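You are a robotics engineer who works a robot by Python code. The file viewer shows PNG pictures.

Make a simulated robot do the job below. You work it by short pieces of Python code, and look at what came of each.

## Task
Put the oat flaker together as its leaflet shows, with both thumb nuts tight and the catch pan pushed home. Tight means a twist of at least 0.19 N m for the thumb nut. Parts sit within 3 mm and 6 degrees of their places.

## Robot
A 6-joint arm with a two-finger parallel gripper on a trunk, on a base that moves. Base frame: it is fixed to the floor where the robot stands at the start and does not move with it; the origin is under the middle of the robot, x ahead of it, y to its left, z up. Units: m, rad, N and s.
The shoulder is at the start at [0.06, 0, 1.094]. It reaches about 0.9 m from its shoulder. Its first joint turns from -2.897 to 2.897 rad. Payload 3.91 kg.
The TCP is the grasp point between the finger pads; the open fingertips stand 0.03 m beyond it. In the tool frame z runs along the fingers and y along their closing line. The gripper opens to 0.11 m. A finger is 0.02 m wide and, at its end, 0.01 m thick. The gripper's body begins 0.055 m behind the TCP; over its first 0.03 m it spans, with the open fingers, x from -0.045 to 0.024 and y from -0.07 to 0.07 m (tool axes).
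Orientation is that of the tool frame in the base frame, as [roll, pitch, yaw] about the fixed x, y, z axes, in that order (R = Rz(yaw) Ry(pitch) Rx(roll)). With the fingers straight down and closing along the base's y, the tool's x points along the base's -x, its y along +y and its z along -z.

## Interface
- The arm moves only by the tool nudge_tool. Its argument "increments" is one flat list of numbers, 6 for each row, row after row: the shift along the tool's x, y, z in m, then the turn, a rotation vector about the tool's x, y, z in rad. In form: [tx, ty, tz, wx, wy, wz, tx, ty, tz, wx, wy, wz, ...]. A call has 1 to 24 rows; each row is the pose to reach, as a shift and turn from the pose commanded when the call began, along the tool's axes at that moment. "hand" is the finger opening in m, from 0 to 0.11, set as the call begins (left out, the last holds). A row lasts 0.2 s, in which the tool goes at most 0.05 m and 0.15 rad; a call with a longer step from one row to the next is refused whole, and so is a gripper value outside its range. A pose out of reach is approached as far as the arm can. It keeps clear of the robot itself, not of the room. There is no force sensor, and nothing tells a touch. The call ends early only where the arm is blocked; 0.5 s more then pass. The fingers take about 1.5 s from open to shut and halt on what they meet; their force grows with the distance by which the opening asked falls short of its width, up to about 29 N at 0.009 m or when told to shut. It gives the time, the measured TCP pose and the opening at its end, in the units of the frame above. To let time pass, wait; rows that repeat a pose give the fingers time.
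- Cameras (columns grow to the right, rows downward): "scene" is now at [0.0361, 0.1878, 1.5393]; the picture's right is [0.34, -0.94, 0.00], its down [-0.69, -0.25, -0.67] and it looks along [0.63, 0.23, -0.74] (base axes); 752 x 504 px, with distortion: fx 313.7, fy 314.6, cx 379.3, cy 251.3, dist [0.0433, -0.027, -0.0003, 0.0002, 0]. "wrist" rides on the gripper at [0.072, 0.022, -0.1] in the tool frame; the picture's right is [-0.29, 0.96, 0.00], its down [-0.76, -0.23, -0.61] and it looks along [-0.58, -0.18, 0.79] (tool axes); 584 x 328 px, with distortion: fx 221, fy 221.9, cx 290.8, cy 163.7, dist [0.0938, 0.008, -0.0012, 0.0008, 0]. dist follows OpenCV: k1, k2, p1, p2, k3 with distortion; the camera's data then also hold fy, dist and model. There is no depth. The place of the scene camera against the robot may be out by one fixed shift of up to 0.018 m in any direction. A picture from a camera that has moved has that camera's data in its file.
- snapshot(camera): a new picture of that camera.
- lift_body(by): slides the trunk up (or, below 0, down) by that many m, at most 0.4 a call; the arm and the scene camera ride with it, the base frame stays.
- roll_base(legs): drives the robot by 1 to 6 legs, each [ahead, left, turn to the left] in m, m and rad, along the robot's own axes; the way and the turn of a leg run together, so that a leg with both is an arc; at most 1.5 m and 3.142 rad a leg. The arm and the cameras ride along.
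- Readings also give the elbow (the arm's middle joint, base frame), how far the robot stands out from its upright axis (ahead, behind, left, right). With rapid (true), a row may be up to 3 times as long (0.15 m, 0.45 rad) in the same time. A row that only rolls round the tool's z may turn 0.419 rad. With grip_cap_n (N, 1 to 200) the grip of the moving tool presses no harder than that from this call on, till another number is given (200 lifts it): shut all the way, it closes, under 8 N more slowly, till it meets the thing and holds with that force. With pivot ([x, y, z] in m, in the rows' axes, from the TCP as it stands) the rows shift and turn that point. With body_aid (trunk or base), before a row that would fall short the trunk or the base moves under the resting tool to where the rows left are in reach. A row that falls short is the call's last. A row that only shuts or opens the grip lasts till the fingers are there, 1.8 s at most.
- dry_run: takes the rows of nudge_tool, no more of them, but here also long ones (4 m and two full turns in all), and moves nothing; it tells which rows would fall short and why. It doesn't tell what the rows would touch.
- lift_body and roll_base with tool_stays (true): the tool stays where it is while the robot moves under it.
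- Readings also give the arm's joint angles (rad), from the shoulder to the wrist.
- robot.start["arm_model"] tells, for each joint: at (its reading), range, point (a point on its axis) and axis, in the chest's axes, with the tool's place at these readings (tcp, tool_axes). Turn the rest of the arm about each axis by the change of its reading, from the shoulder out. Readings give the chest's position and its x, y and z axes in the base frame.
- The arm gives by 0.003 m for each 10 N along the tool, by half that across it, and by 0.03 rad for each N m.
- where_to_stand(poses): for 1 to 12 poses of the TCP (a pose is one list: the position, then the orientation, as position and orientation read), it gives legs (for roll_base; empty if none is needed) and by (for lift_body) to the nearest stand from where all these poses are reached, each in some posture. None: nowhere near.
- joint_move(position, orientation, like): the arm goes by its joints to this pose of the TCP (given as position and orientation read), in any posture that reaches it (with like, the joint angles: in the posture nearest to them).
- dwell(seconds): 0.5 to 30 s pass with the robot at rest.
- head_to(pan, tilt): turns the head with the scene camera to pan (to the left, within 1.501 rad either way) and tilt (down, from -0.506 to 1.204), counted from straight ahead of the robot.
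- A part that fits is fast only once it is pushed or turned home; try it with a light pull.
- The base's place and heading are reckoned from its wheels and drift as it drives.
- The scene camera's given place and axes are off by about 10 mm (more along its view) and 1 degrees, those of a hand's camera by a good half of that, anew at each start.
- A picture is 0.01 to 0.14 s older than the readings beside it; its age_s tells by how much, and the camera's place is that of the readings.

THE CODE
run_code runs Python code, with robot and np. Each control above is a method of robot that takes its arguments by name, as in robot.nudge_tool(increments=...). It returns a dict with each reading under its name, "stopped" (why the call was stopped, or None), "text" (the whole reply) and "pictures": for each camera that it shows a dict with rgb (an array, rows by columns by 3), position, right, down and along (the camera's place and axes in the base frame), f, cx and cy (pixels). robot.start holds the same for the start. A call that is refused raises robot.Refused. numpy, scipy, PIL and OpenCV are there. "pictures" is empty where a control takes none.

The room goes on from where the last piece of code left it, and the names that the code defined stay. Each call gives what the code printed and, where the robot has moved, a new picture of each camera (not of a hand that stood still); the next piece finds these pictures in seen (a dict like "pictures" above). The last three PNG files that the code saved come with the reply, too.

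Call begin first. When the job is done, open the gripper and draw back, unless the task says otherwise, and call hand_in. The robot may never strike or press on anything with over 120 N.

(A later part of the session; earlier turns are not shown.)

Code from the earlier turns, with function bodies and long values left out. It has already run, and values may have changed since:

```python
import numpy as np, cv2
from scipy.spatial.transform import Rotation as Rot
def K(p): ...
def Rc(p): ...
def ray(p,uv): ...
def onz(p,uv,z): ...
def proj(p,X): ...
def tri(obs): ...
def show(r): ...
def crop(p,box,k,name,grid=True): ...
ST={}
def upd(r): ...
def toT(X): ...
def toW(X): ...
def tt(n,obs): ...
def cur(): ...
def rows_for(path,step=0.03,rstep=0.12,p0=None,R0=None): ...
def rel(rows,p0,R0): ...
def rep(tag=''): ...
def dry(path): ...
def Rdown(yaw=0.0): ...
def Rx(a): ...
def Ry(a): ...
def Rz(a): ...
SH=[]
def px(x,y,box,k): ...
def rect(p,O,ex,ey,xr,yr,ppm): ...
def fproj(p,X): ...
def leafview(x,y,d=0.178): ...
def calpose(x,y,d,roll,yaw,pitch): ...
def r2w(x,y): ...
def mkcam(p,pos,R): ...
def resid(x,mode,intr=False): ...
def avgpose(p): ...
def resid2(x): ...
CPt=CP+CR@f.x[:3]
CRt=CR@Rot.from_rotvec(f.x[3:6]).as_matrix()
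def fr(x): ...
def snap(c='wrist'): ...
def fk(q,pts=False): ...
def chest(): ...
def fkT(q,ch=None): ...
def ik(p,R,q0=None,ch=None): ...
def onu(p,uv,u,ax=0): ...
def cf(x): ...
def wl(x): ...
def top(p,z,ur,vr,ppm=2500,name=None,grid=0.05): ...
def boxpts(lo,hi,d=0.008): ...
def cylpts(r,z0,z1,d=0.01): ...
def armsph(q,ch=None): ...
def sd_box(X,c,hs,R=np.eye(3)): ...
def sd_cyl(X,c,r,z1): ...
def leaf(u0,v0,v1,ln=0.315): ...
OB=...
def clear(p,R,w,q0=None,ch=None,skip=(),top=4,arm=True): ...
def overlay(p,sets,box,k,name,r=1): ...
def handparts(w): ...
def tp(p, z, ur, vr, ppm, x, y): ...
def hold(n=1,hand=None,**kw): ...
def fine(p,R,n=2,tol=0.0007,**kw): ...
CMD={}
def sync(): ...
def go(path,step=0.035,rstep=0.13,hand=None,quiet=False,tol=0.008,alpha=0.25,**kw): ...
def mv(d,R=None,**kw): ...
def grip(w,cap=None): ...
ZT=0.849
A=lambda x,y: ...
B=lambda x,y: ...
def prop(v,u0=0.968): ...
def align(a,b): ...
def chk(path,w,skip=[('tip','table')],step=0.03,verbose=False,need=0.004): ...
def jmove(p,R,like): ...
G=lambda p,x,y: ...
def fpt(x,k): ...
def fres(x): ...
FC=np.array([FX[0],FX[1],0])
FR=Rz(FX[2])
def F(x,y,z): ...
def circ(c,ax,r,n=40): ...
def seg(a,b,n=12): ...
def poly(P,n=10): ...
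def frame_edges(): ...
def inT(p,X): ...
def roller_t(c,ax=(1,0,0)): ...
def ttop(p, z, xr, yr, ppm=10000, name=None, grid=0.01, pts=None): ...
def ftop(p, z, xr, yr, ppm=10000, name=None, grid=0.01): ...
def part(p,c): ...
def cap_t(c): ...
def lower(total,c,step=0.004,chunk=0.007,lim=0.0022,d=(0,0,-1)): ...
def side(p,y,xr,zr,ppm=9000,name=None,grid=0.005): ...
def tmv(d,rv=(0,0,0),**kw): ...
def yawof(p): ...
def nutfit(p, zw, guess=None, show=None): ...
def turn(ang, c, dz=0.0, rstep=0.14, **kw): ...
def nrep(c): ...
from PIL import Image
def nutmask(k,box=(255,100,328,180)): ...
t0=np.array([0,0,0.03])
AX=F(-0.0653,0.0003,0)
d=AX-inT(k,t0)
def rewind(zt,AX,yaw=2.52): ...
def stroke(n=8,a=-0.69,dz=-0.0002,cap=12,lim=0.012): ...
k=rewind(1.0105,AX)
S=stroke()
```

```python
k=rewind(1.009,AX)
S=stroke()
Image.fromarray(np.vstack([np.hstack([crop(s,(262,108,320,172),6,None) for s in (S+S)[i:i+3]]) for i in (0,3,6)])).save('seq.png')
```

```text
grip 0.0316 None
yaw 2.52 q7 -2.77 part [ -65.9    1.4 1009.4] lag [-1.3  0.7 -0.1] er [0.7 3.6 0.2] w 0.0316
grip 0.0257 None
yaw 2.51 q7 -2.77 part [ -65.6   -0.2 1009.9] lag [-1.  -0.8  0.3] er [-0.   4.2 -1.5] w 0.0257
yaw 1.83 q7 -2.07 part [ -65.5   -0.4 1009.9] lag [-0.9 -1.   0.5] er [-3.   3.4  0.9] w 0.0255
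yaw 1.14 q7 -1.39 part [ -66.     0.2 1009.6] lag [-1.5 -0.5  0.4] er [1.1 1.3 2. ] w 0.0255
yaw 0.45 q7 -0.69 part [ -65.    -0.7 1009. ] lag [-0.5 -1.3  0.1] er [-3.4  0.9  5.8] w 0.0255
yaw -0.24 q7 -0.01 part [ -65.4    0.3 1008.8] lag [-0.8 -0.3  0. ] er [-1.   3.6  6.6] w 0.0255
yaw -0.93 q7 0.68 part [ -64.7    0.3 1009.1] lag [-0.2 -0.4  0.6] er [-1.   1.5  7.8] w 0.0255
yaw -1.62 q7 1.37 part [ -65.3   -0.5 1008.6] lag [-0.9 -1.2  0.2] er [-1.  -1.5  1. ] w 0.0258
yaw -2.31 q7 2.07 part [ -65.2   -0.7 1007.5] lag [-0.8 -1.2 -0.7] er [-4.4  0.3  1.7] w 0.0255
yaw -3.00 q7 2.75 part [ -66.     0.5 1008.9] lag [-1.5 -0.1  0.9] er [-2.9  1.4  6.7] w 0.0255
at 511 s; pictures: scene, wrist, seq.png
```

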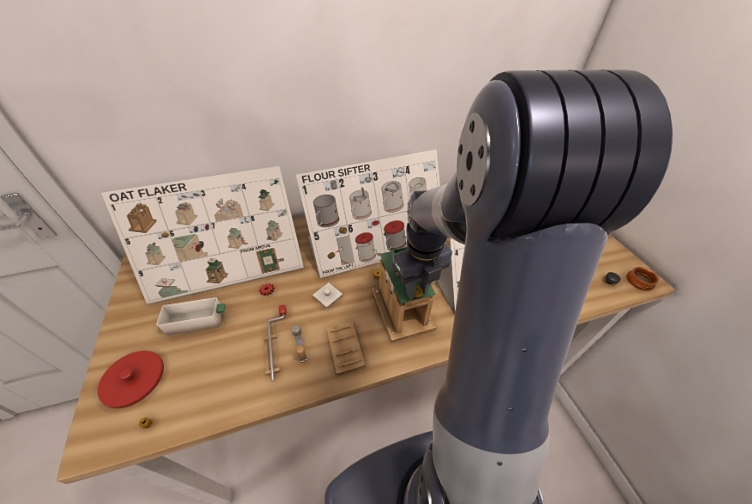

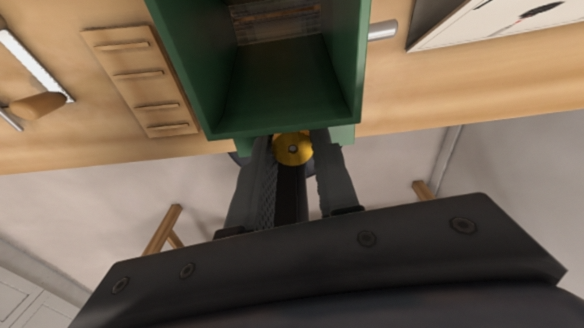

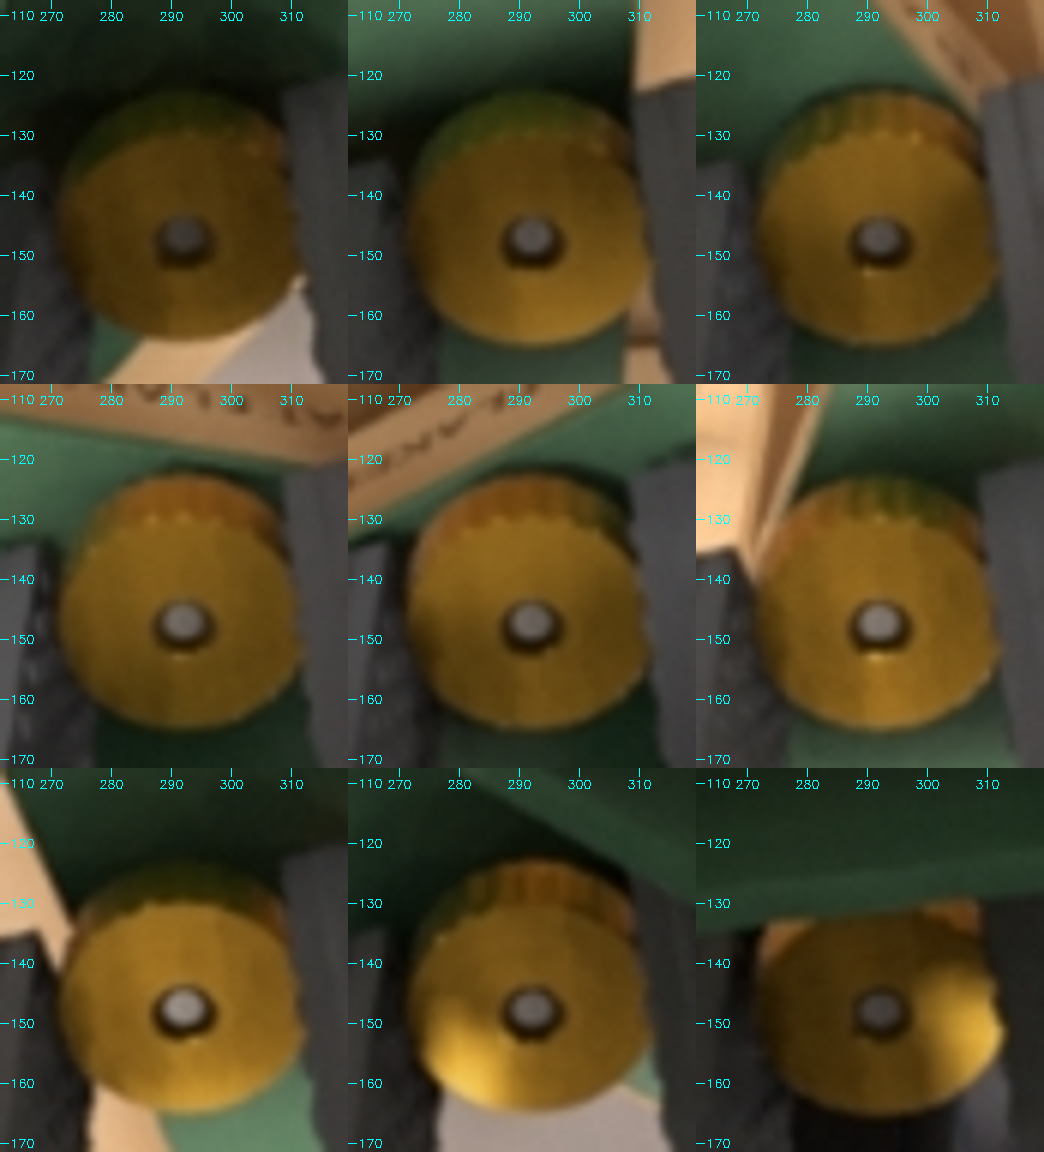

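```python
SS=[]
for zt in (1.008,1.007):
    k=rewind(zt,AX)
    S=stroke(dz=-0.00013);SS+= [S[0],S[len(S)//2],S[-1]]
    if len(S)<9: break
Image.fromarray(np.vstack([np.hstack([crop(s,(262,108,320,172),6,None) for s in (SS+SS)[i:i+3]]) for i in (0,3)])).save('seq.png')
```

```text
grip 0.0304 None
yaw 2.52 q7 -2.77 part [ -66.1    0.6 1008.1] lag [-1.1 -0.4 -1. ] er [-3.2  2.6  3.8] w 0.0304
grip 0.0263 None
yaw 2.52 q7 -2.77 part [ -65.9    0.1 1007.8] lag [-1.  -1.1 -1.4] er [-0.6  2.7  3.4] w 0.0263
yaw 1.83 q7 -2.08 part [ -65.4    1.  1007.6] lag [-0.4 -0.3 -1.4] er [1.7 4.8 1.4] w 0.0263
yaw 1.14 q7 -1.39 part [ -65.8    2.  1009.3] lag [-0.9  0.8  0.4] er [2.2 1.5 3.1] w 0.0263
yaw 0.45 q7 -0.70 part [ -64.6    1.2 1008.8] lag [ 0.1 -0.  -0. ] er [ 0.2 -3.   8.9] w 0.0263
yaw -0.24 q7 0.00 part [ -65.    -0.4 1008. ] lag [-0.1 -1.4 -0.6] er [-5.8  3.   6.1] w 0.0263
yaw -0.93 q7 0.69 part [ -64.6   -0.1 1008.1] lag [ 0.2 -1.  -0.4] er [-8.9 -4.6  7.7] w 0.0263
yaw -1.62 q7 1.37 part [ -65.1    0.5 1007.5] lag [-0.3 -0.6 -0.9] er [-1.2 -2.9  3.1] w 0.0263
yaw -2.31 q7 2.07 part [ -65.1    0.3 1008.1] lag [-0.2 -0.7 -0.2] er [-6.4 -0.4  1.5] w 0.0263
yaw -3.00 q7 2.75 part [ -65.1   -0.3 1008.5] lag [-0.2 -1.3  0.3] er [-4.7  0.9  5.3] w 0.0263
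grip 0.0312 None
yaw 2.52 q7 -2.77 part [ -65.     1.2 1006.4] lag [-0.8  1.4 -0.6] er [-1.3  0.8  5.8] w 0.0312
grip 0.026 None
yaw 2.52 q7 -2.77 part [ -64.1   -0.5 1007.3] lag [ 0.2 -0.3  0.2] er [-2.8  0.8  4.8] w 0.026
yaw 1.83 q7 -2.08 part [ -64.9   -0.4 1006.9] lag [-0.7 -0.2  0. ] er [-1.6 -1.3  7. ] w 0.026
yaw 1.14 q7 -1.39 part [ -65.9   -0.7 1005.3] lag [-1.7 -0.5 -1.5] er [-3.3 -0.4  7.2] w 0.026
yaw 0.45 q7 -0.69 part [ -66.4    0.4 1006. ] lag [-2.   0.5 -0.6] er [-1.5  3.8  2.6] w 0.026
yaw -0.23 q7 -0.01 part [ -65.5    0.7 1006. ] lag [-1.1  0.8 -0.5] er [-0.4  5.4 10.1] w 0.026
yaw -0.93 q7 0.68 part [ -65.2    1.5 1005.8] lag [-0.9  1.7 -0.6] er [-3.3  0.7  5.6] w 0.026
yaw -1.62 q7 1.36 part [ -64.6    1.2 1005.9] lag [-0.5  1.3 -0.3] er [ 2.1 -2.7  5.9] w 0.026
yaw -2.31 q7 2.06 part [ -64.     1.1 1006.2] lag [0.1 1.3 0.1] er [-3.3 -4.1  8.8] w 0.026
yaw -3.00 q7 2.75 part [ -64.9    0.4 1006. ] lag [-0.5  0.6 -0. ] er [-3.   4.1  8.3] w 0.0261
at 561 s; pictures: scene, wrist, seq.png
```

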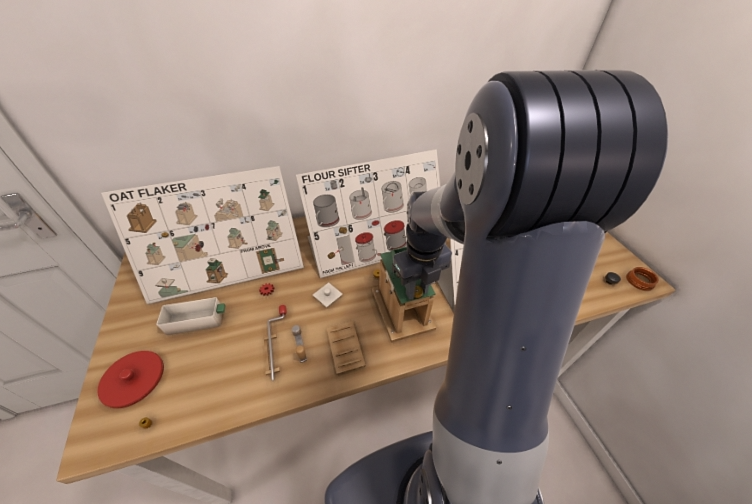

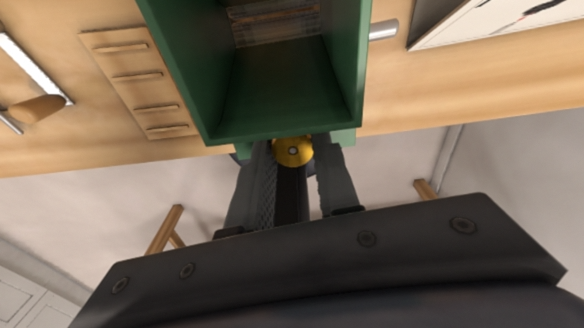

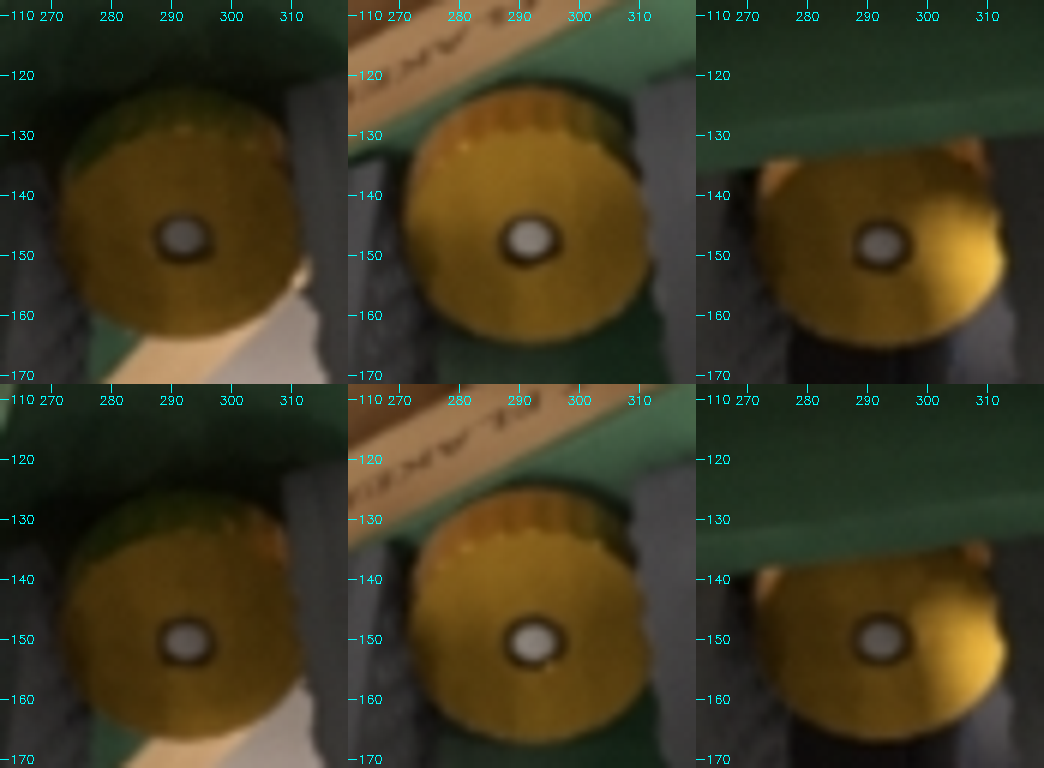

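```python
k=S[4]
for z in (0.016,0.018,0.02,0.022,0.024): print(z,fproj(k,inT(k,np.array([0,0,z]))).round(1))
def studtop(k,g=(292,149),R=6):
    x0,y0=int(g[0])-R,int(g[1])-R;im=k['rgb'][y0:y0+2*R+1,x0:x0+2*R+1].astype(float)
    w=np.clip(im[...,2]-np.percentile(im[...,2],60)-4,0,None);yy,xx=np.mgrid[:2*R+1,:2*R+1]
    return np.array([(w*xx).sum()/w.sum()+x0,(w*yy).sum()/w.sum()+y0])
obs=[(s,studtop(s)) for s in S];X,res=tri(obs);print(FR.T@(X-FC)*1000,np.array(res).T)
Image.fromarray(np.vstack([np.hstack([crop(s,(268,120,316,146),10,None,grid=False) for s in S[i:i+3]]) for i in (0,3,6)])).save('seq.png')
```

```text
0.016 [[292.1 151.5]]
0.018 [[292.1 149.7]]
0.02 [[292.1 148. ]]
0.022 [[292.1 146.3]]
0.024 [[292.1 144.6]]
[ -65.1636    0.5556 1017.6143] [[-0.   0.  -0.  -0.4 -0.3 -0.7 -0.5 -0.4 -0.3]
 [-0.4 -0.8  1.4  0.7 -0.9  0.2  0.3 -0.1 -0.4]]
at 561 s; pictures: seq.png
```

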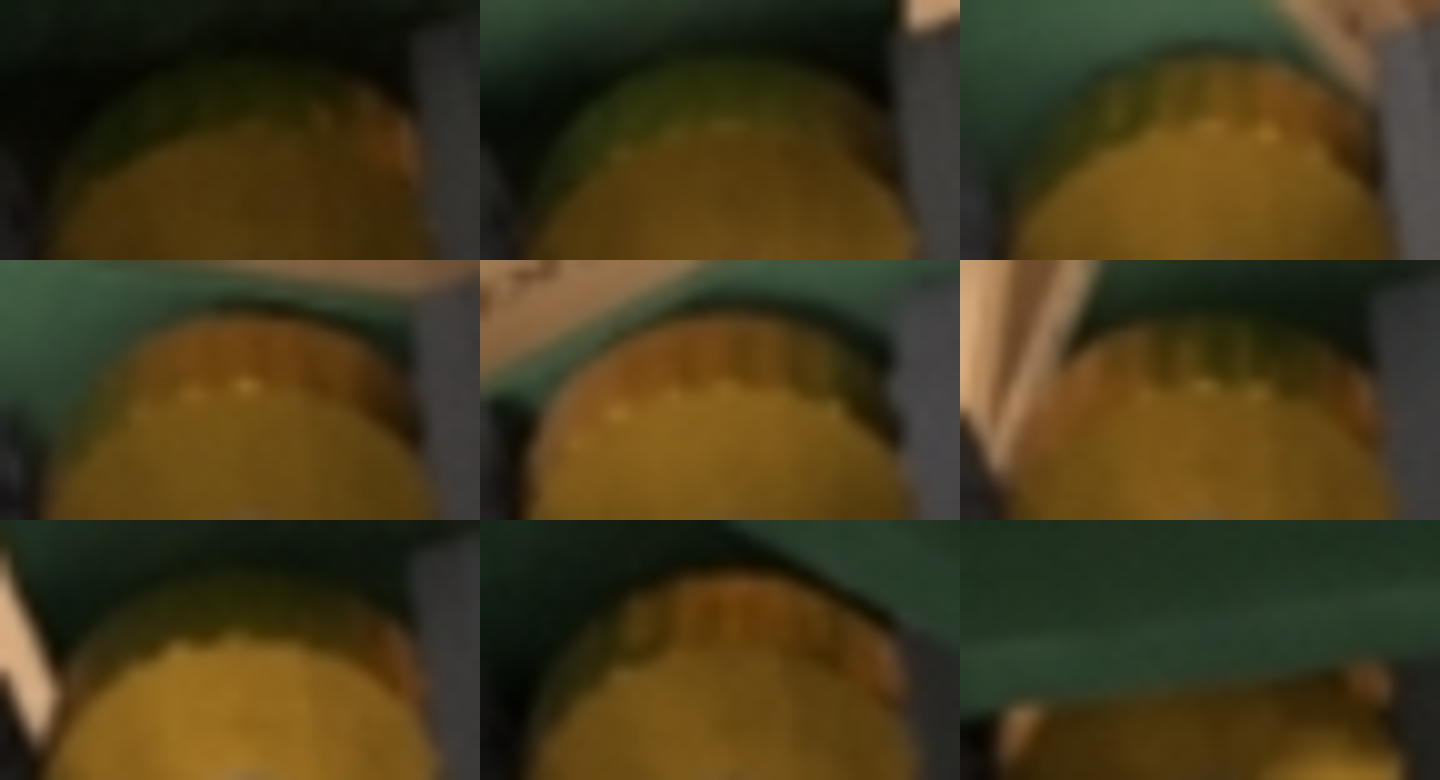

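```python
G=[s for s in SH[-62:] if s['cam']=='wrist' and s['w']<0.028]
def holefit(k,g=(292,148)):
    R=9;x0,y0=g[0]-R,g[1]-R;im=k['rgb'][y0:y0+2*R+1,x0:x0+2*R+1].astype(float)
    ch=(im[...,0]-im[...,2]);bg=np.median(np.r_[ch[0],ch[-1],ch[:,0],ch[:,-1]])
    w=np.clip(1-ch/bg-0.35,0,0.35);yy,xx=np.mgrid[:2*R+1,:2*R+1]
    h=np.array([(w*xx).sum()/w.sum()+x0,(w*yy).sum()/w.sum()+y0])
    b=im[...,2];m=(xx+x0-h[0])**2+(yy+y0-h[1])**2<36;w=np.clip(b-0.5*(b[m].max()+np.median(b)),0,None)*m
    s=np.array([(w*xx).sum()/w.sum()+x0,(w*yy).sum()/w.sum()+y0]);return h,s
for s in G:
    h,t=holefit(s);print(s['id'],'yaw %.2f'%yawof(s),h.round(2),(t-h).round(2))
```

```text
205 yaw 2.51 [292.77 147.78] [-0.46 -2.37]
206 yaw 1.13 [292.78 147.89] [-0.82 -2.31]
207 yaw -0.25 [292.05 146.63] [-0.29 -2.37]
208 yaw -1.63 [291.97 146.69] [ 0.01 -1.97]
209 yaw -3.01 [291.73 146.11] [ 0.23 -1.39]
210 yaw -3.01 [291.82 146.1 ] [ 0.55 -1.51]
211 yaw -3.01 [291.85 146.11] [ 0.89 -1.65]
212 yaw -3.01 [291.78 146.23] [ 0.92 -1.65]
213 yaw -3.01 [291.79 146.16] [ 0.67 -1.42]
217 yaw 2.52 [292.14 146.59] [ 0.16 -1.55]
218 yaw 1.83 [292.07 146.73] [-0.18 -1.47]
219 yaw 1.14 [292.13 147.04] [-0.46 -1.66]
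220 yaw 0.45 [292.13 146.79] [-0.27 -1.15]
221 yaw -0.24 [292.07 147.27] [-0.32 -1.62]
222 yaw -0.93 [292.18 147.22] [-0.42 -1.15]
223 yaw -1.62 [292.09 147.43] [-0.25 -1.11]
224 yaw -2.31 [292.11 147.5 ] [-0.21 -0.96]
225 yaw -3.00 [291.9  147.17] [-0.01 -0.66]
229 yaw 2.51 [292.14 147.52] [-0.19 -0.85]
230 yaw 1.83 [292.18 147.74] [-0.02 -0.72]
231 yaw 1.14 [292.27 147.97] [-0.33 -0.89]
232 yaw 0.45 [292.19 147.76] [-0.27 -0.7 ]
233 yaw -0.24 [292.18 148.1 ] [-0.25 -0.92]
234 yaw -0.93 [292.13 147.91] [-0.18 -0.67]
235 yaw -1.62 [292.18 148.25] [-0.16 -0.8 ]
236 yaw -2.31 [292.34 148.41] [-0.28 -0.73]
237 yaw -3.00 [292.19 148.28] [-0.1  -0.43]
241 yaw 2.52 [292.08 147.22] [-0.27 -0.25]
242 yaw 1.83 [291.97 147.29] [-0.01 -0.24]
243 yaw 1.14 [292.02 147.45] [-0.29 -0.31]
244 yaw 0.45 [291.92 147.36] [-0.22 -0.21]
245 yaw -0.24 [291.76 147.68] [-0.06 -0.4 ]
246 yaw -0.93 [292.08 147.72] [-0.2  -0.19]
247 yaw -1.62 [292.21 148.26] [-0.15 -0.22]
248 yaw -2.31 [292.39 148.36] [-0.22 -0.1 ]
249 yaw -3.00 [292.36 148.43] [-0.16  0.07]
253 yaw 2.52 [292.61 150.57] [-0.22  0.05]
254 yaw 1.83 [292.52 150.45] [-0.11  0.24]
255 yaw 1.14 [292.71 150.53] [-0.4   0.14]
256 yaw 0.45 [292.61 150.53] [-0.32  0.07]
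257 yaw -0.23 [292.49 150.59] [-0.2   0.12]
258 yaw -0.93 [292.45 150.23] [-0.26  0.38]
259 yaw -1.62 [292.3  150.01] [-0.21  0.31]
260 yaw -2.31 [292.78 150.54] [-0.24  0.3 ]
261 yaw -3.00 [292.33 150.19] [-0.07  0.2 ]
at 561 s; pictures: none, as the robot has not moved
```

```python
grip(0.031);mv([0,0,0.05],quiet=True,step=0.015);turn(1.43,t0);mv([0,0,0.03],quiet=True)
print(yawof(snap()))
# view from the left, camera underneath
R=Rx(-1.0)@Rdown(-1.57)
print(R.round(2))
cam=F(-0.065,0.185,1.035);p=cam-R@CPt;print(p, 'tip',p+R@[0,0,0.03])
path=[(CMD['p']+[0,0.09,0.0],CMD['R']),(p+[0,0.03,0.06],R),(p,R)]
print(OB)
print(chk(path,0.031))
```

```text
grip 0.0311 None
-1.5688257626927316
[[-0.    1.    0.  ]
 [ 0.54  0.   -0.84]
 [-0.84 -0.   -0.54]]
[ 0.6824 -0.3176  1.0452] tip [ 0.6824 -0.3428  1.029 ]
{'table': <function <lambda> at 0x7fbeaf67e200>, 'wallR': <function <lambda> at 0x7fbeaf67e2a0>, 'wallB': <function <lambda> at 0x7fbeaf67b240>, 'cookie': <function leaf.<locals>.<lambda> at 0x7fbeaf67b100>, 'sifter': <function leaf.<locals>.<lambda> at 0x7fbeaf67b7e0>, 'oat': <function leaf.<locals>.<lambda> at 0x7fbeaf67e520>, 'can': <function <lambda> at 0x7fbeaf67e5c0>, 'barrel': <function <lambda> at 0x7fbeaf67e660>, 'strainer': <function <lambda> at 0x7fbeaf67e700>, 'plunger': <function <lambda> at 0x7fbeaf67e7a0>, 'dough': <function <lambda> at 0x7fbeaf67b420>, 'wire': <function <lambda> at 0x7fbeaf67e8e0>, 'orange': <function <lambda> at 0x7fbeaf67e980>, 'ring': <function <lambda> at 0x7fbeaf67ea20>, 'knob': <function <lambda> at 0x7fbeaf67eac0>, 'frame': <function <lambda> at 0x7fbeaffd71a0>, 'prop': <function prop.<locals>.f at 0x7fbeaf67b1a0>, 'crank': <function <lambda> at 0x7fbeaf68e5c0>, 'hopper': <function <lambda> at 0x7fbeaf67be20>, 'studs': <function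 <lambda> at 0x7fbeaffd7c40>}
worst ([(0.017, 'tip', 'frame'), (0.03, 'tip', 'hopper')], array([ 0.682, -0.318,  1.045]), array([-0.38,  0.67,  0.  ,  1.85, -0.94,  1.31,  2.55])) end q [-0.38  0.67  0.    1.85 -0.94  1.31  2.55]
None
at 567 s; pictures: scene, wrist
```

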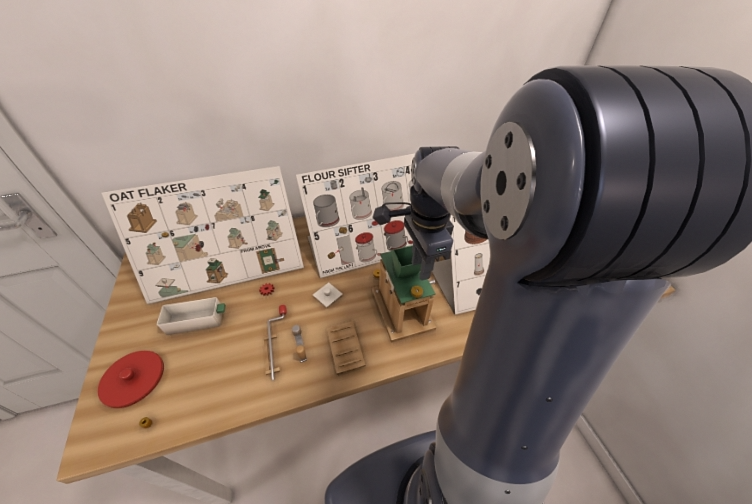

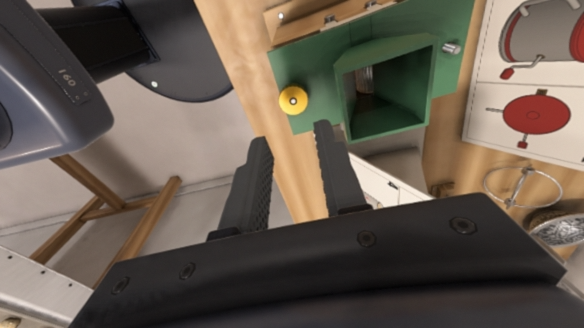

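```python
R=Rx(-1.2)@Rdown(-1.57)
cam=F(-0.065,0.20,1.012);p=cam-R@CPt;print(p, 'tip',p+R@[0,0,0.03])
path=[(CMD['p']+[0,0.09,0.0],CMD['R']),(p+[0,0.03,0.06],R),(p,R)]
chk(path,0.05,need=0.015);go(path,hand=0.05);k=snap();sv1=k
crop(k,(240,40,400,160),8,'a.png')
im=rect(k,F(-0.065,0,1.01),-FR[:,0]*-1,np.array([0,0,1.]),(-0.03,0.03),(-0.02,0.02),15000).copy()
for z in (1.0,1.005,1.01,1.015,1.02):
    Y=int((1.03-z)*15000);cv2.line(im,(0,Y),(30,Y),(0,255,255));cv2.putText(im,'%.3f'%z,(32,Y+4),0,0.45,(0,255,255))
Image.fromarray(im).save('b.png')
```

```text
[ 0.6824 -0.2981  1.0464] tip [ 0.6824 -0.326   1.0355]
worst ([(0.024, 'tip', 'hopper'), (0.048, 'fing', 'hopper')], array([ 0.703, -0.35 ,  1.116]), array([0.18, 0.32, 0.  , 1.71, 0.  , 1.11, 1.4 ])) end q [-0.47  0.79  0.    1.79 -0.99  1.49  2.65]
e(mm)[-2.4  0.1  1.3] er(mrad)[-3  0  1] t 570.9 p [ 0.68   -0.298   1.0477] z [ 0.001 -0.933 -0.36 ] y [ 1.     0.002 -0.001] w 0.0502 q [-0.47  0.78  0.    1.8  -0.99  1.49  2.65]
at 571 s; pictures: scene, wrist, a.png, b.png
```

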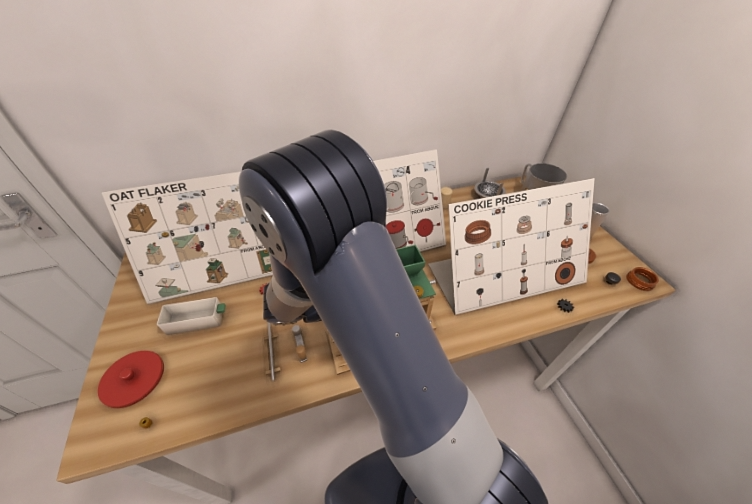

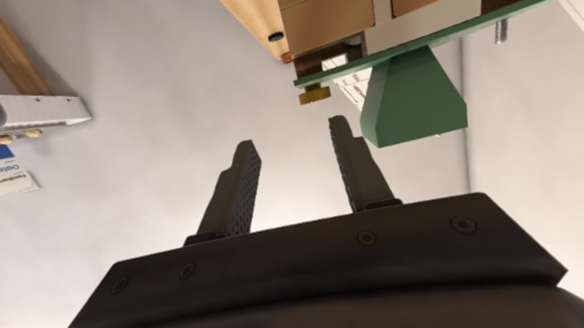

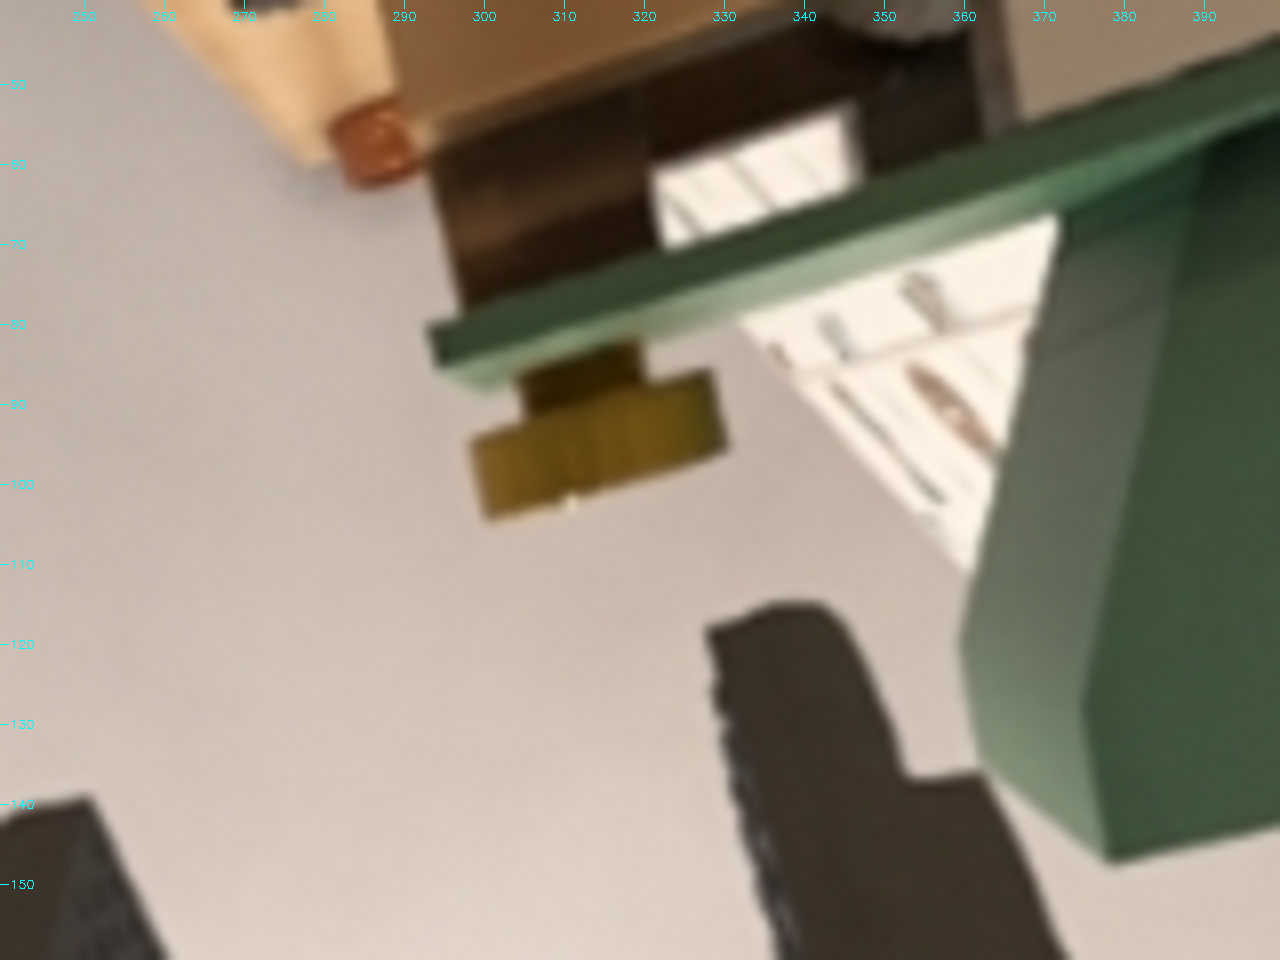

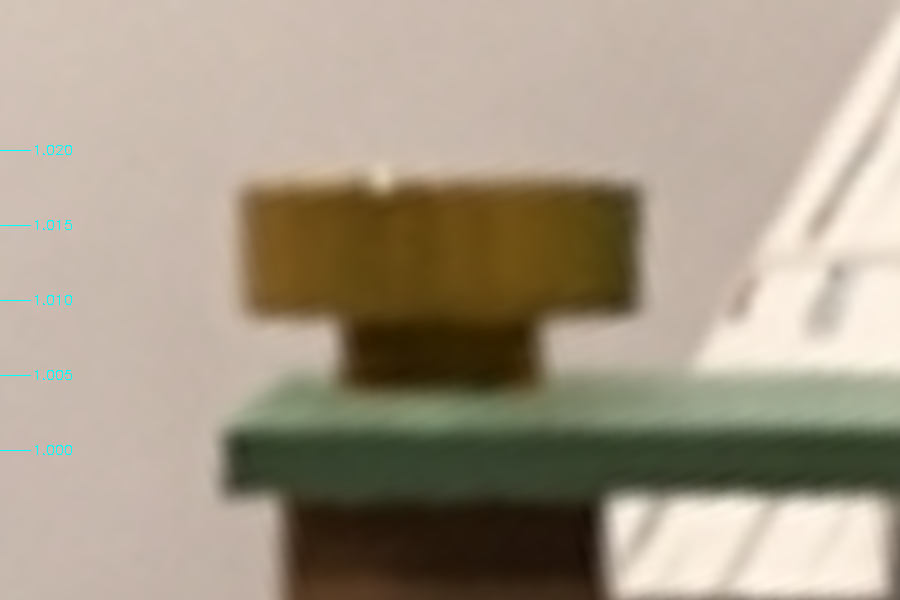

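```python
R0=Rdown(-1.57);pa=F(-0.0653,0.0003,1.008+0.03+0.07)
path=[(CMD['p']+[0,0.02,0.06],CMD['R']),(pa+[0,0.05,0],R0),(pa,R0)];chk(path,0.031,need=0.015);go(path,hand=0.031)
turn(2.52+1.57,t0);sync();k=snap();CMD['p']=k['tp'].copy();CMD['R']=Rdown(2.52) if False else CMD['R']
go((pa-[0,0,0.055],Rdown(2.52)),step=0.02,alpha=0);k=nrep(t0)
d=AX-inT(k,t0);mv([d[0],d[1],0],quiet=True);mv([0,0,1.008-inT(k,t0)[2]],quiet=True,step=0.006);k=nrep(t0)
S=stroke(n=12,a=-0.46,dz=-0.00005,lim=k['er'][2]+0.016)
for s in S: h,t=holefit(s);print('yaw %.2f'%yawof(s),h.round(2),(t-h).round(2))
Image.fromarray(np.vstack([np.hstack([crop(s,(268,118,316,144),10,None,grid=False) for s in (S+S+S+S)[i:i+3]]) for i in (0,3,6,9)])).save('seq.png')
```

```text
worst ([(0.019, 'tip', 'hopper'), (0.04, 'fing', 'hopper')], array([ 0.702, -0.354,  1.108]), array([0.19, 0.33, 0.  , 1.72, 0.  , 1.08, 1.38])) end q [0.26 0.35 0.   1.71 0.   1.09 1.31]
e(mm)[-0.7  1.2  0.9] er(mrad)[0 3 8] t 574.9 p [ 0.7017 -0.3781  1.1089] z [-0.003 -0.    -1.   ] y [ 1.     0.009 -0.003] w 0.031 q [0.25 0.35 0.   1.7  0.   1.09 1.31] 
e(mm)[-0.   1.5  0.6] er(mrad)[3 0 0] t 582.8 p [ 0.7024 -0.3778  1.0536] z [-0.     0.003 -1.   ] y [-0.583 -0.813 -0.003] w 0.031 q [ 0.25  0.44  0.    1.77  0.    0.93 -2.77] 
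yaw 2.52 q7 -2.77 part [ -64.6    0.9 1023.4] lag [0.7 0.5 0.4] er [ 1.8  0.2 -0.9] w 0.031
yaw 2.52 q7 -2.77 part [ -65.2   -0.6 1008.1] lag [ 0.8 -0.4  0.4] er [ 1.7 -0.4 -0.1] w 0.031
grip 0.0264 None
yaw 2.52 q7 -2.77 part [ -65.    -0.6 1007.2] lag [ 1.1 -0.4 -0.4] er [-0.1  3.3 -2. ] w 0.0264
yaw 2.06 q7 -2.31 part [ -64.9   -0.9 1007.5] lag [ 1.2 -0.6 -0.1] er [-1.5  3.8 -3.4] w 0.0265
yaw 1.60 q7 -1.85 part [ -65.3   -1.  1007.2] lag [ 0.7 -0.8 -0.3] er [ 2.5  1.8 -1.5] w 0.0265
yaw 1.14 q7 -1.39 part [ -65.6   -0.4 1007.4] lag [ 0.4 -0.2 -0.1] er [ 2.1 -0.2  0.6] w 0.0264
yaw 0.68 q7 -0.93 part [ -65.1   -0.6 1007.5] lag [ 1.  -0.3  0.1] er [-0.5  3.5 -0.8] w 0.0259
yaw 0.22 q7 -0.46 part [ -65.4    0.7 1007.3] lag [ 0.6  1.1 -0. ] er [-1.1  2.4 -2.6] w 0.0258
yaw -0.25 q7 -0.00 part [ -64.7   -0.1 1007.3] lag [1.4 0.2 0. ] er [-0.4  2.  -6.5] w 0.026
yaw -0.70 q7 0.46 part [ -65.1   -0.2 1006.9] lag [ 0.8  0.2 -0.4] er [-5.7 -2.4 -3.8] w 0.0262
yaw -1.16 q7 0.92 part [ -64.2   -0.4 1007.1] lag [ 1.9 -0.  -0.2] er [-3.2  4.7 -3.8] w 0.0263
yaw -1.62 q7 1.37 part [ -65.     0.4 1006.7] lag [ 1.1  0.6 -0.5] er [ 1.1  3.  -0.8] w 0.0265
yaw -2.08 q7 1.83 part [ -65.4   -0.3 1007. ] lag [ 0.8  0.  -0.1] er [-1.7  5.4 -0.5] w 0.0263
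yaw -2.54 q7 2.29 part [ -64.3    1.  1007.5] lag [1.7 1.4 0.5] er [-2.6  0.5 -3.5] w 0.0261
yaw -3.00 q7 2.75 part [ -63.8    0.3 1007.9] lag [2.1 0.7 0.8] er [-3.4 -0.2 -3.4] w 0.0258
yaw 2.52 [292.52 149.03] [-0.22  0.18]
yaw 2.06 [292.67 148.75] [-0.16  0.47]
yaw 1.60 [292.56 148.57] [-0.13  0.22]
yaw 1.14 [292.74 148.23] [-0.41  0.32]
yaw 0.68 [292.4  147.77] [-0.33  0.45]
yaw 0.22 [292.29 147.96] [-0.23  0.39]
yaw -0.25 [292.18 148.1 ] [-0.17  0.23]
yaw -0.70 [292.25 147.8 ] [-0.2   0.58]
yaw -1.16 [292.09 148.04] [-0.12  0.46]
yaw -1.62 [292.14 148.65] [-0.09  0.39]
yaw -2.08 [292.29 148.48] [-0.31  0.55]
yaw -2.54 [292.98 150.49] [-0.15  0.28]
yaw -3.00 [292.92 150.72] [0.01 0.2 ]
at 599 s; pictures: scene, wrist, seq.png
```

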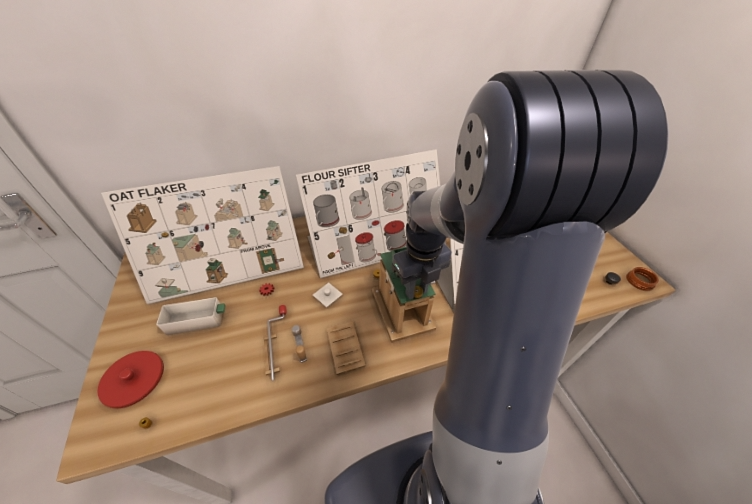

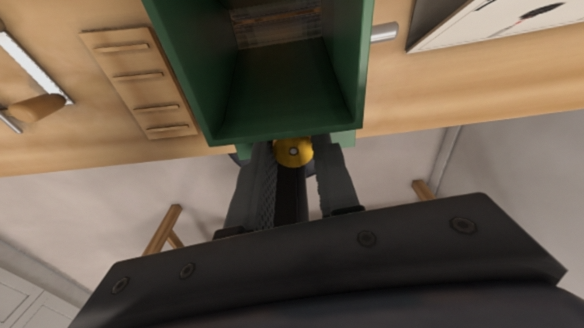

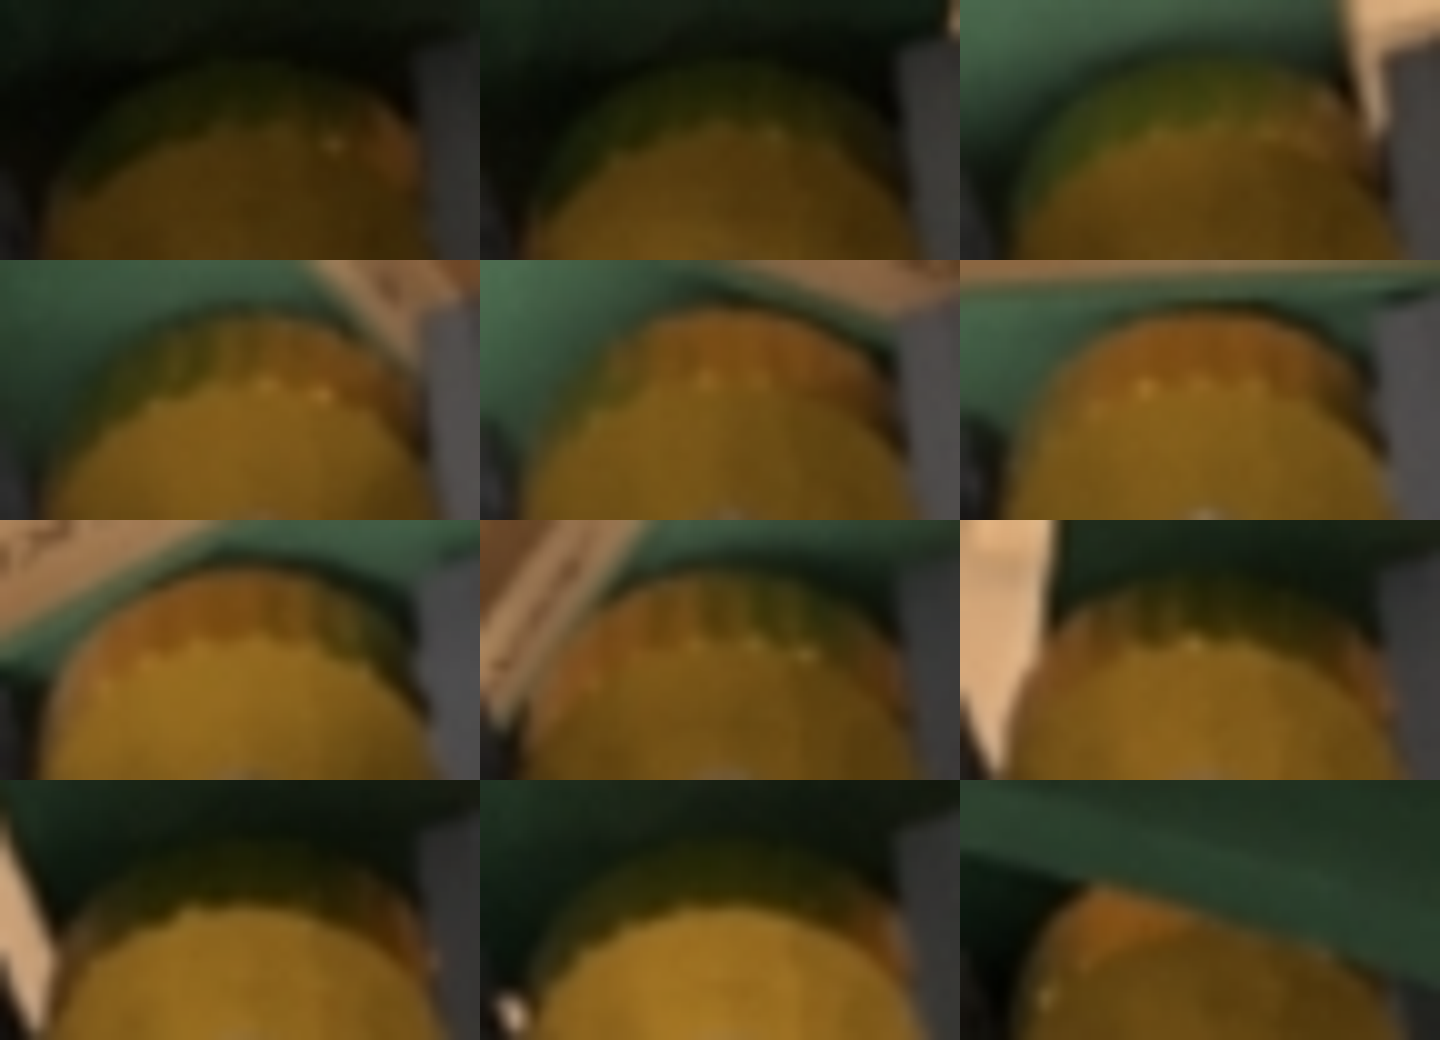

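```python
k=rewind(1.0075,AX,yaw=1.3)
grip(0.0,cap=200);S=[nrep(t0)]
for i in range(11):
    turn(-0.087,t0);S.append(nrep(t0))
def knurl(S,name='seq.png'):
    rows=[]
    for s in S:
        h,t=holefit(s);M=np.array([[12,0,-(h[0]-18)*12],[0,12,-(h[1]-24)*12]],float)
        im=cv2.warpAffine(s['rgb'],M,(36*12,12*12),flags=cv2.INTER_CUBIC).astype(float)
        im=np.clip((im-cv2.GaussianBlur(im,(0,0),25))*4+128,0,255).astype(np.uint8);im[:,216]=(0,255,255)
        cv2.putText(im,'%.2f'%yawof(s),(4,16),0,0.5,(255,255,255));rows.append(im)
    n=(len(rows)+1)//2;rows+= [rows[-1]*0]*(2*n-len(rows))
    Image.fromarray(np.hstack([np.vstack(rows[:n]),np.vstack(rows[n:])])).save(name)
knurl(S)
```

```text
grip 0.0308 None
yaw 1.30 q7 -1.55 part [ -64.9    1.2 1007.9] lag [0.5 0.4 0.1] er [-0.  -2.1 -4.4] w 0.0308
grip 0.0255 None
yaw 1.30 q7 -1.54 part [ -64.9    1.6 1007.6] lag [ 0.6  0.9 -0.2] er [-1.3 -0.9 -4.4] w 0.0255
yaw 1.22 q7 -1.46 part [ -65.     1.3 1007.4] lag [ 0.6  0.5 -0.5] er [-1.2  1.3 -0. ] w 0.0252
yaw 1.13 q7 -1.38 part [ -65.2    1.1 1008.4] lag [0.4 0.5 0.6] er [-4.3  3.   4.8] w 0.0251
yaw 1.05 q7 -1.30 part [ -65.1    1.7 1007.5] lag [ 0.5  0.9 -0.3] er [1.9 0.7 6. ] w 0.0251
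yaw 0.96 q7 -1.21 part [ -64.2    1.9 1008.5] lag [1.4 1.  0.7] er [2.3 1.5 3.4] w 0.0251
yaw 0.88 q7 -1.12 part [ -64.4    1.3 1008.2] lag [1.1 0.6 0.4] er [-0.1  0.2  7.9] w 0.0251
yaw 0.78 q7 -1.03 part [ -63.8    1.8 1008.3] lag [1.7 1.1 0.5] er [-0.8 -0.6  2.3] w 0.0251
yaw 0.70 q7 -0.95 part [ -64.     1.7 1008.2] lag [1.5 1.  0.4] er [-1.2 -2.1  8.8] w 0.0251
yaw 0.62 q7 -0.86 part [ -64.2    1.9 1008.4] lag [1.3 1.2 0.5] er [-0.6 -0.5 10.2] w 0.0251
yaw 0.52 q7 -0.77 part [ -64.8    1.6 1008.7] lag [0.7 0.8 0.9] er [-1.6 -0.9  1.6] w 0.0251
yaw 0.44 q7 -0.69 part [ -64.1    1.  1008.1] lag [1.4 0.3 0.3] er [-3.1 -1.1  8.5] w 0.0251
yaw 0.35 q7 -0.60 part [ -63.8    1.4 1007.8] lag [ 1.7  0.7 -0. ] er [-2.9 -2.2  6.6] w 0.0252
at 616 s; pictures: scene, wrist, seq.png
```

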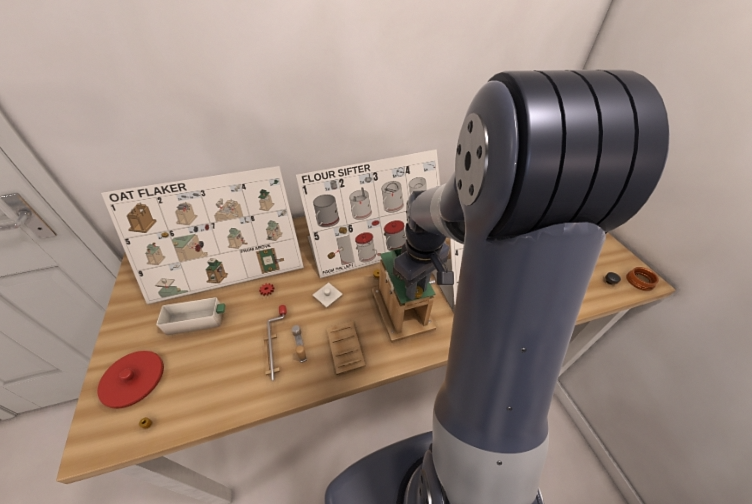

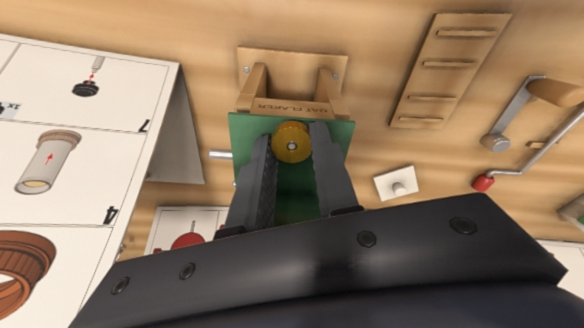

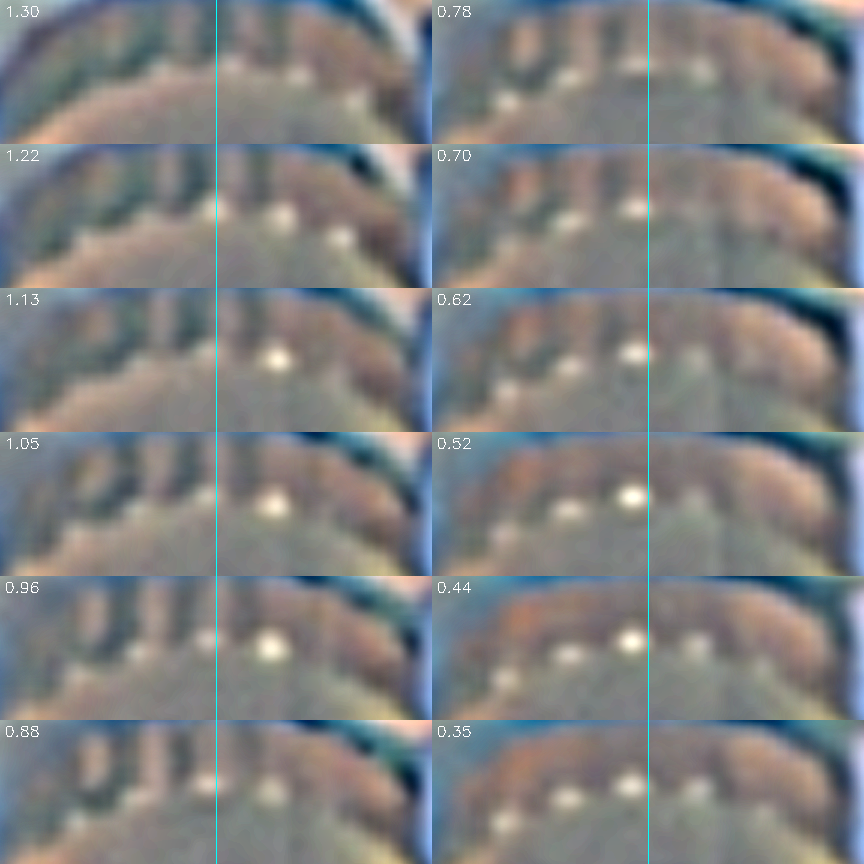

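```python
def relrot(a,b):
    ga=cv2.cvtColor(a['rgb'],cv2.COLOR_RGB2GRAY);gb=cv2.cvtColor(b['rgb'],cv2.COLOR_RGB2GRAY)
    m=np.zeros_like(ga);m[6:188,6:-6]=255;m[105:,195:385]=0
    p=cv2.goodFeaturesToTrack(ga,300,0.02,6,mask=m);q,st,er=cv2.calcOpticalFlowPyrLK(ga,gb,p,None,winSize=(13,13),maxLevel=2)
    p=p[st[:,0]==1,0];q=q[st[:,0]==1,0]
    ca=mkcam(a,CPt,CRt);A=np.array([ray(ca,u) for u in p]);B=np.array([ray(ca,u) for u in q])
    # depth: assume table plane
    Aw=A@a['tR'].T;o=inT(a,CPt);lam=np.clip((ZT+0.02-o[2])/np.minimum(Aw[:,2],-0.2),0.1,0.6);X=CPt+A*lam[:,None]
    from scipy.optimize import least_squares
    def f(x):
        Y=(X-x[3:])@Rot.from_rotvec(x[:3]).as_matrix()-CPt;Y/=np.linalg.norm(Y,axis=1)[:,None];return (Y-B).ravel()*221
    r=least_squares(f,np.zeros(6),loss='soft_l1',f_scale=0.1)
    return (r.x*1000).round(2),len(p),np.abs(r.fun).mean().round(2)
turn(-0.087,t0);a=snap();qa=ST['q'].copy();grip(0.031);b=snap();print(qa,ST['q']);print('spring back (tool rot mrad, shift mm)',relrot(a,b))
for s1,s2 in zip(S[:-1],S[1:]): print(relrot(s1,s2)[0][2],end=' ')
```

```text
grip 0.0312 None
[ 0.25   0.475  0.     1.785  0.     0.876 -0.513] [ 0.248  0.48   0.     1.78   0.     0.887 -0.501]
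spring back (tool rot mrad, shift mm) (array([-7.48,  5.41, 16.83, -0.03,  0.26,  0.46]), 73, np.float64(0.07))
73.07 86.33 92.66 90.35 76.4 90.53 84.01 78.53 102.6 80.01 85.99
at 618 s; pictures: scene, wrist
```

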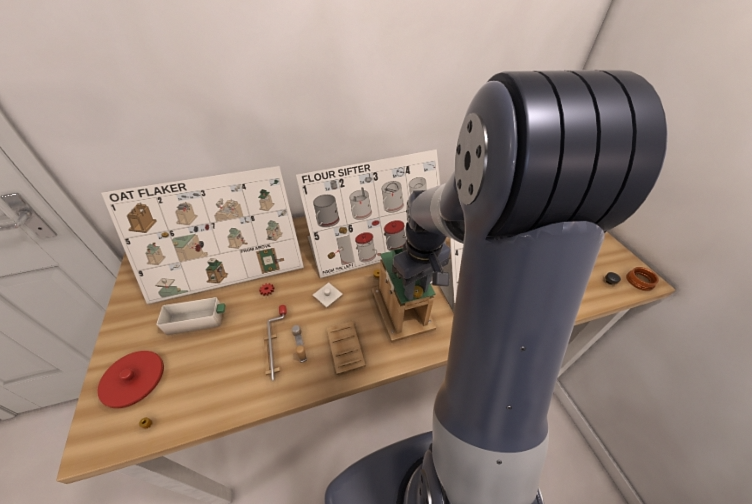

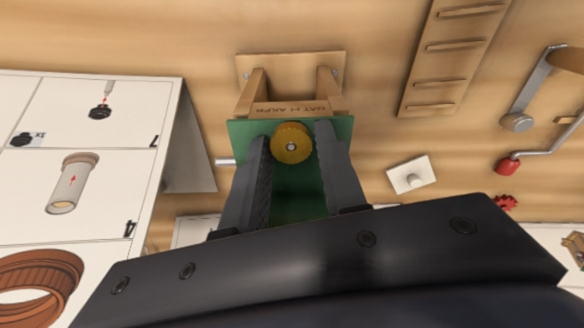

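```python
k=rewind(1.0075,AX,yaw=1.2)
grip(0.0,cap=20);S=[nrep(t0)]
for i in range(9):
    turn(-0.087,t0);S.append(nrep(t0))
knurl(S)
a=snap();qa=ST['q'].copy();grip(0.031);b=snap();print(qa,ST['q']);print('spring back (tool rot mrad, shift mm)',relrot(a,b))
```

```text
grip 0.0312 None
yaw 1.20 q7 -1.45 part [ -64.9    0.  1006.3] lag [ 0.7  0.3 -0.7] er [ 0.3 -1.6 -5.3] w 0.0312
grip 0.0258 None
yaw 1.20 q7 -1.45 part [ -65.5    0.6 1007.5] lag [0.2 0.8 0.6] er [ 0.6 -1.7 -5.1] w 0.0258
yaw 1.12 q7 -1.37 part [ -66.2    0.4 1006.6] lag [-0.4  0.6 -0.3] er [ 0.2  2.3 -2.1] w 0.0263
yaw 1.03 q7 -1.28 part [ -66.1   -0.2 1006.7] lag [-0.3  0.1 -0.2] er [-1.3  5.5 -2.8] w 0.0263
yaw 0.95 q7 -1.20 part [ -65.7    0.8 1006.6] lag [ 0.1  1.1 -0.3] er [-1.6  6.7  2.5] w 0.0261
yaw 0.86 q7 -1.10 part [ -65.8    0.3 1006.6] lag [ 0.   0.6 -0.3] er [-2.2  4.4 -1.7] w 0.0259
yaw 0.78 q7 -1.02 part [ -65.5    1.  1006.4] lag [ 0.3  1.4 -0.6] er [-3.1  5.3  5.8] w 0.0259
yaw 0.69 q7 -0.94 part [ -66.1    0.1 1006.1] lag [-0.2  0.3 -0.9] er [2.1 6.6 5. ] w 0.0262
yaw 0.60 q7 -0.85 part [ -65.1    1.  1006.5] lag [ 0.7  1.3 -0.4] er [-1.2  2.   1.1] w 0.0262
yaw 0.51 q7 -0.76 part [ -66.2    1.2 1006.7] lag [-0.4  1.5 -0.3] er [-0.9  3.3  2.6] w 0.0262
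yaw 0.42 q7 -0.67 part [ -65.6    0.9 1006.2] lag [ 0.2  1.1 -0.7] er [0.8 3.9 1. ] w 0.0261
grip 0.0311 None
[ 0.251  0.48   0.     1.782  0.     0.883 -0.674] [ 0.25   0.48   0.     1.782 -0.002  0.885 -0.672]
spring back (tool rot mrad, shift mm) (array([-1.16,  0.65, 13.14,  0.1 , -0.36, -0.12]), 65, np.float64(0.21))
at 630 s; pictures: scene, wrist, seq.png
```

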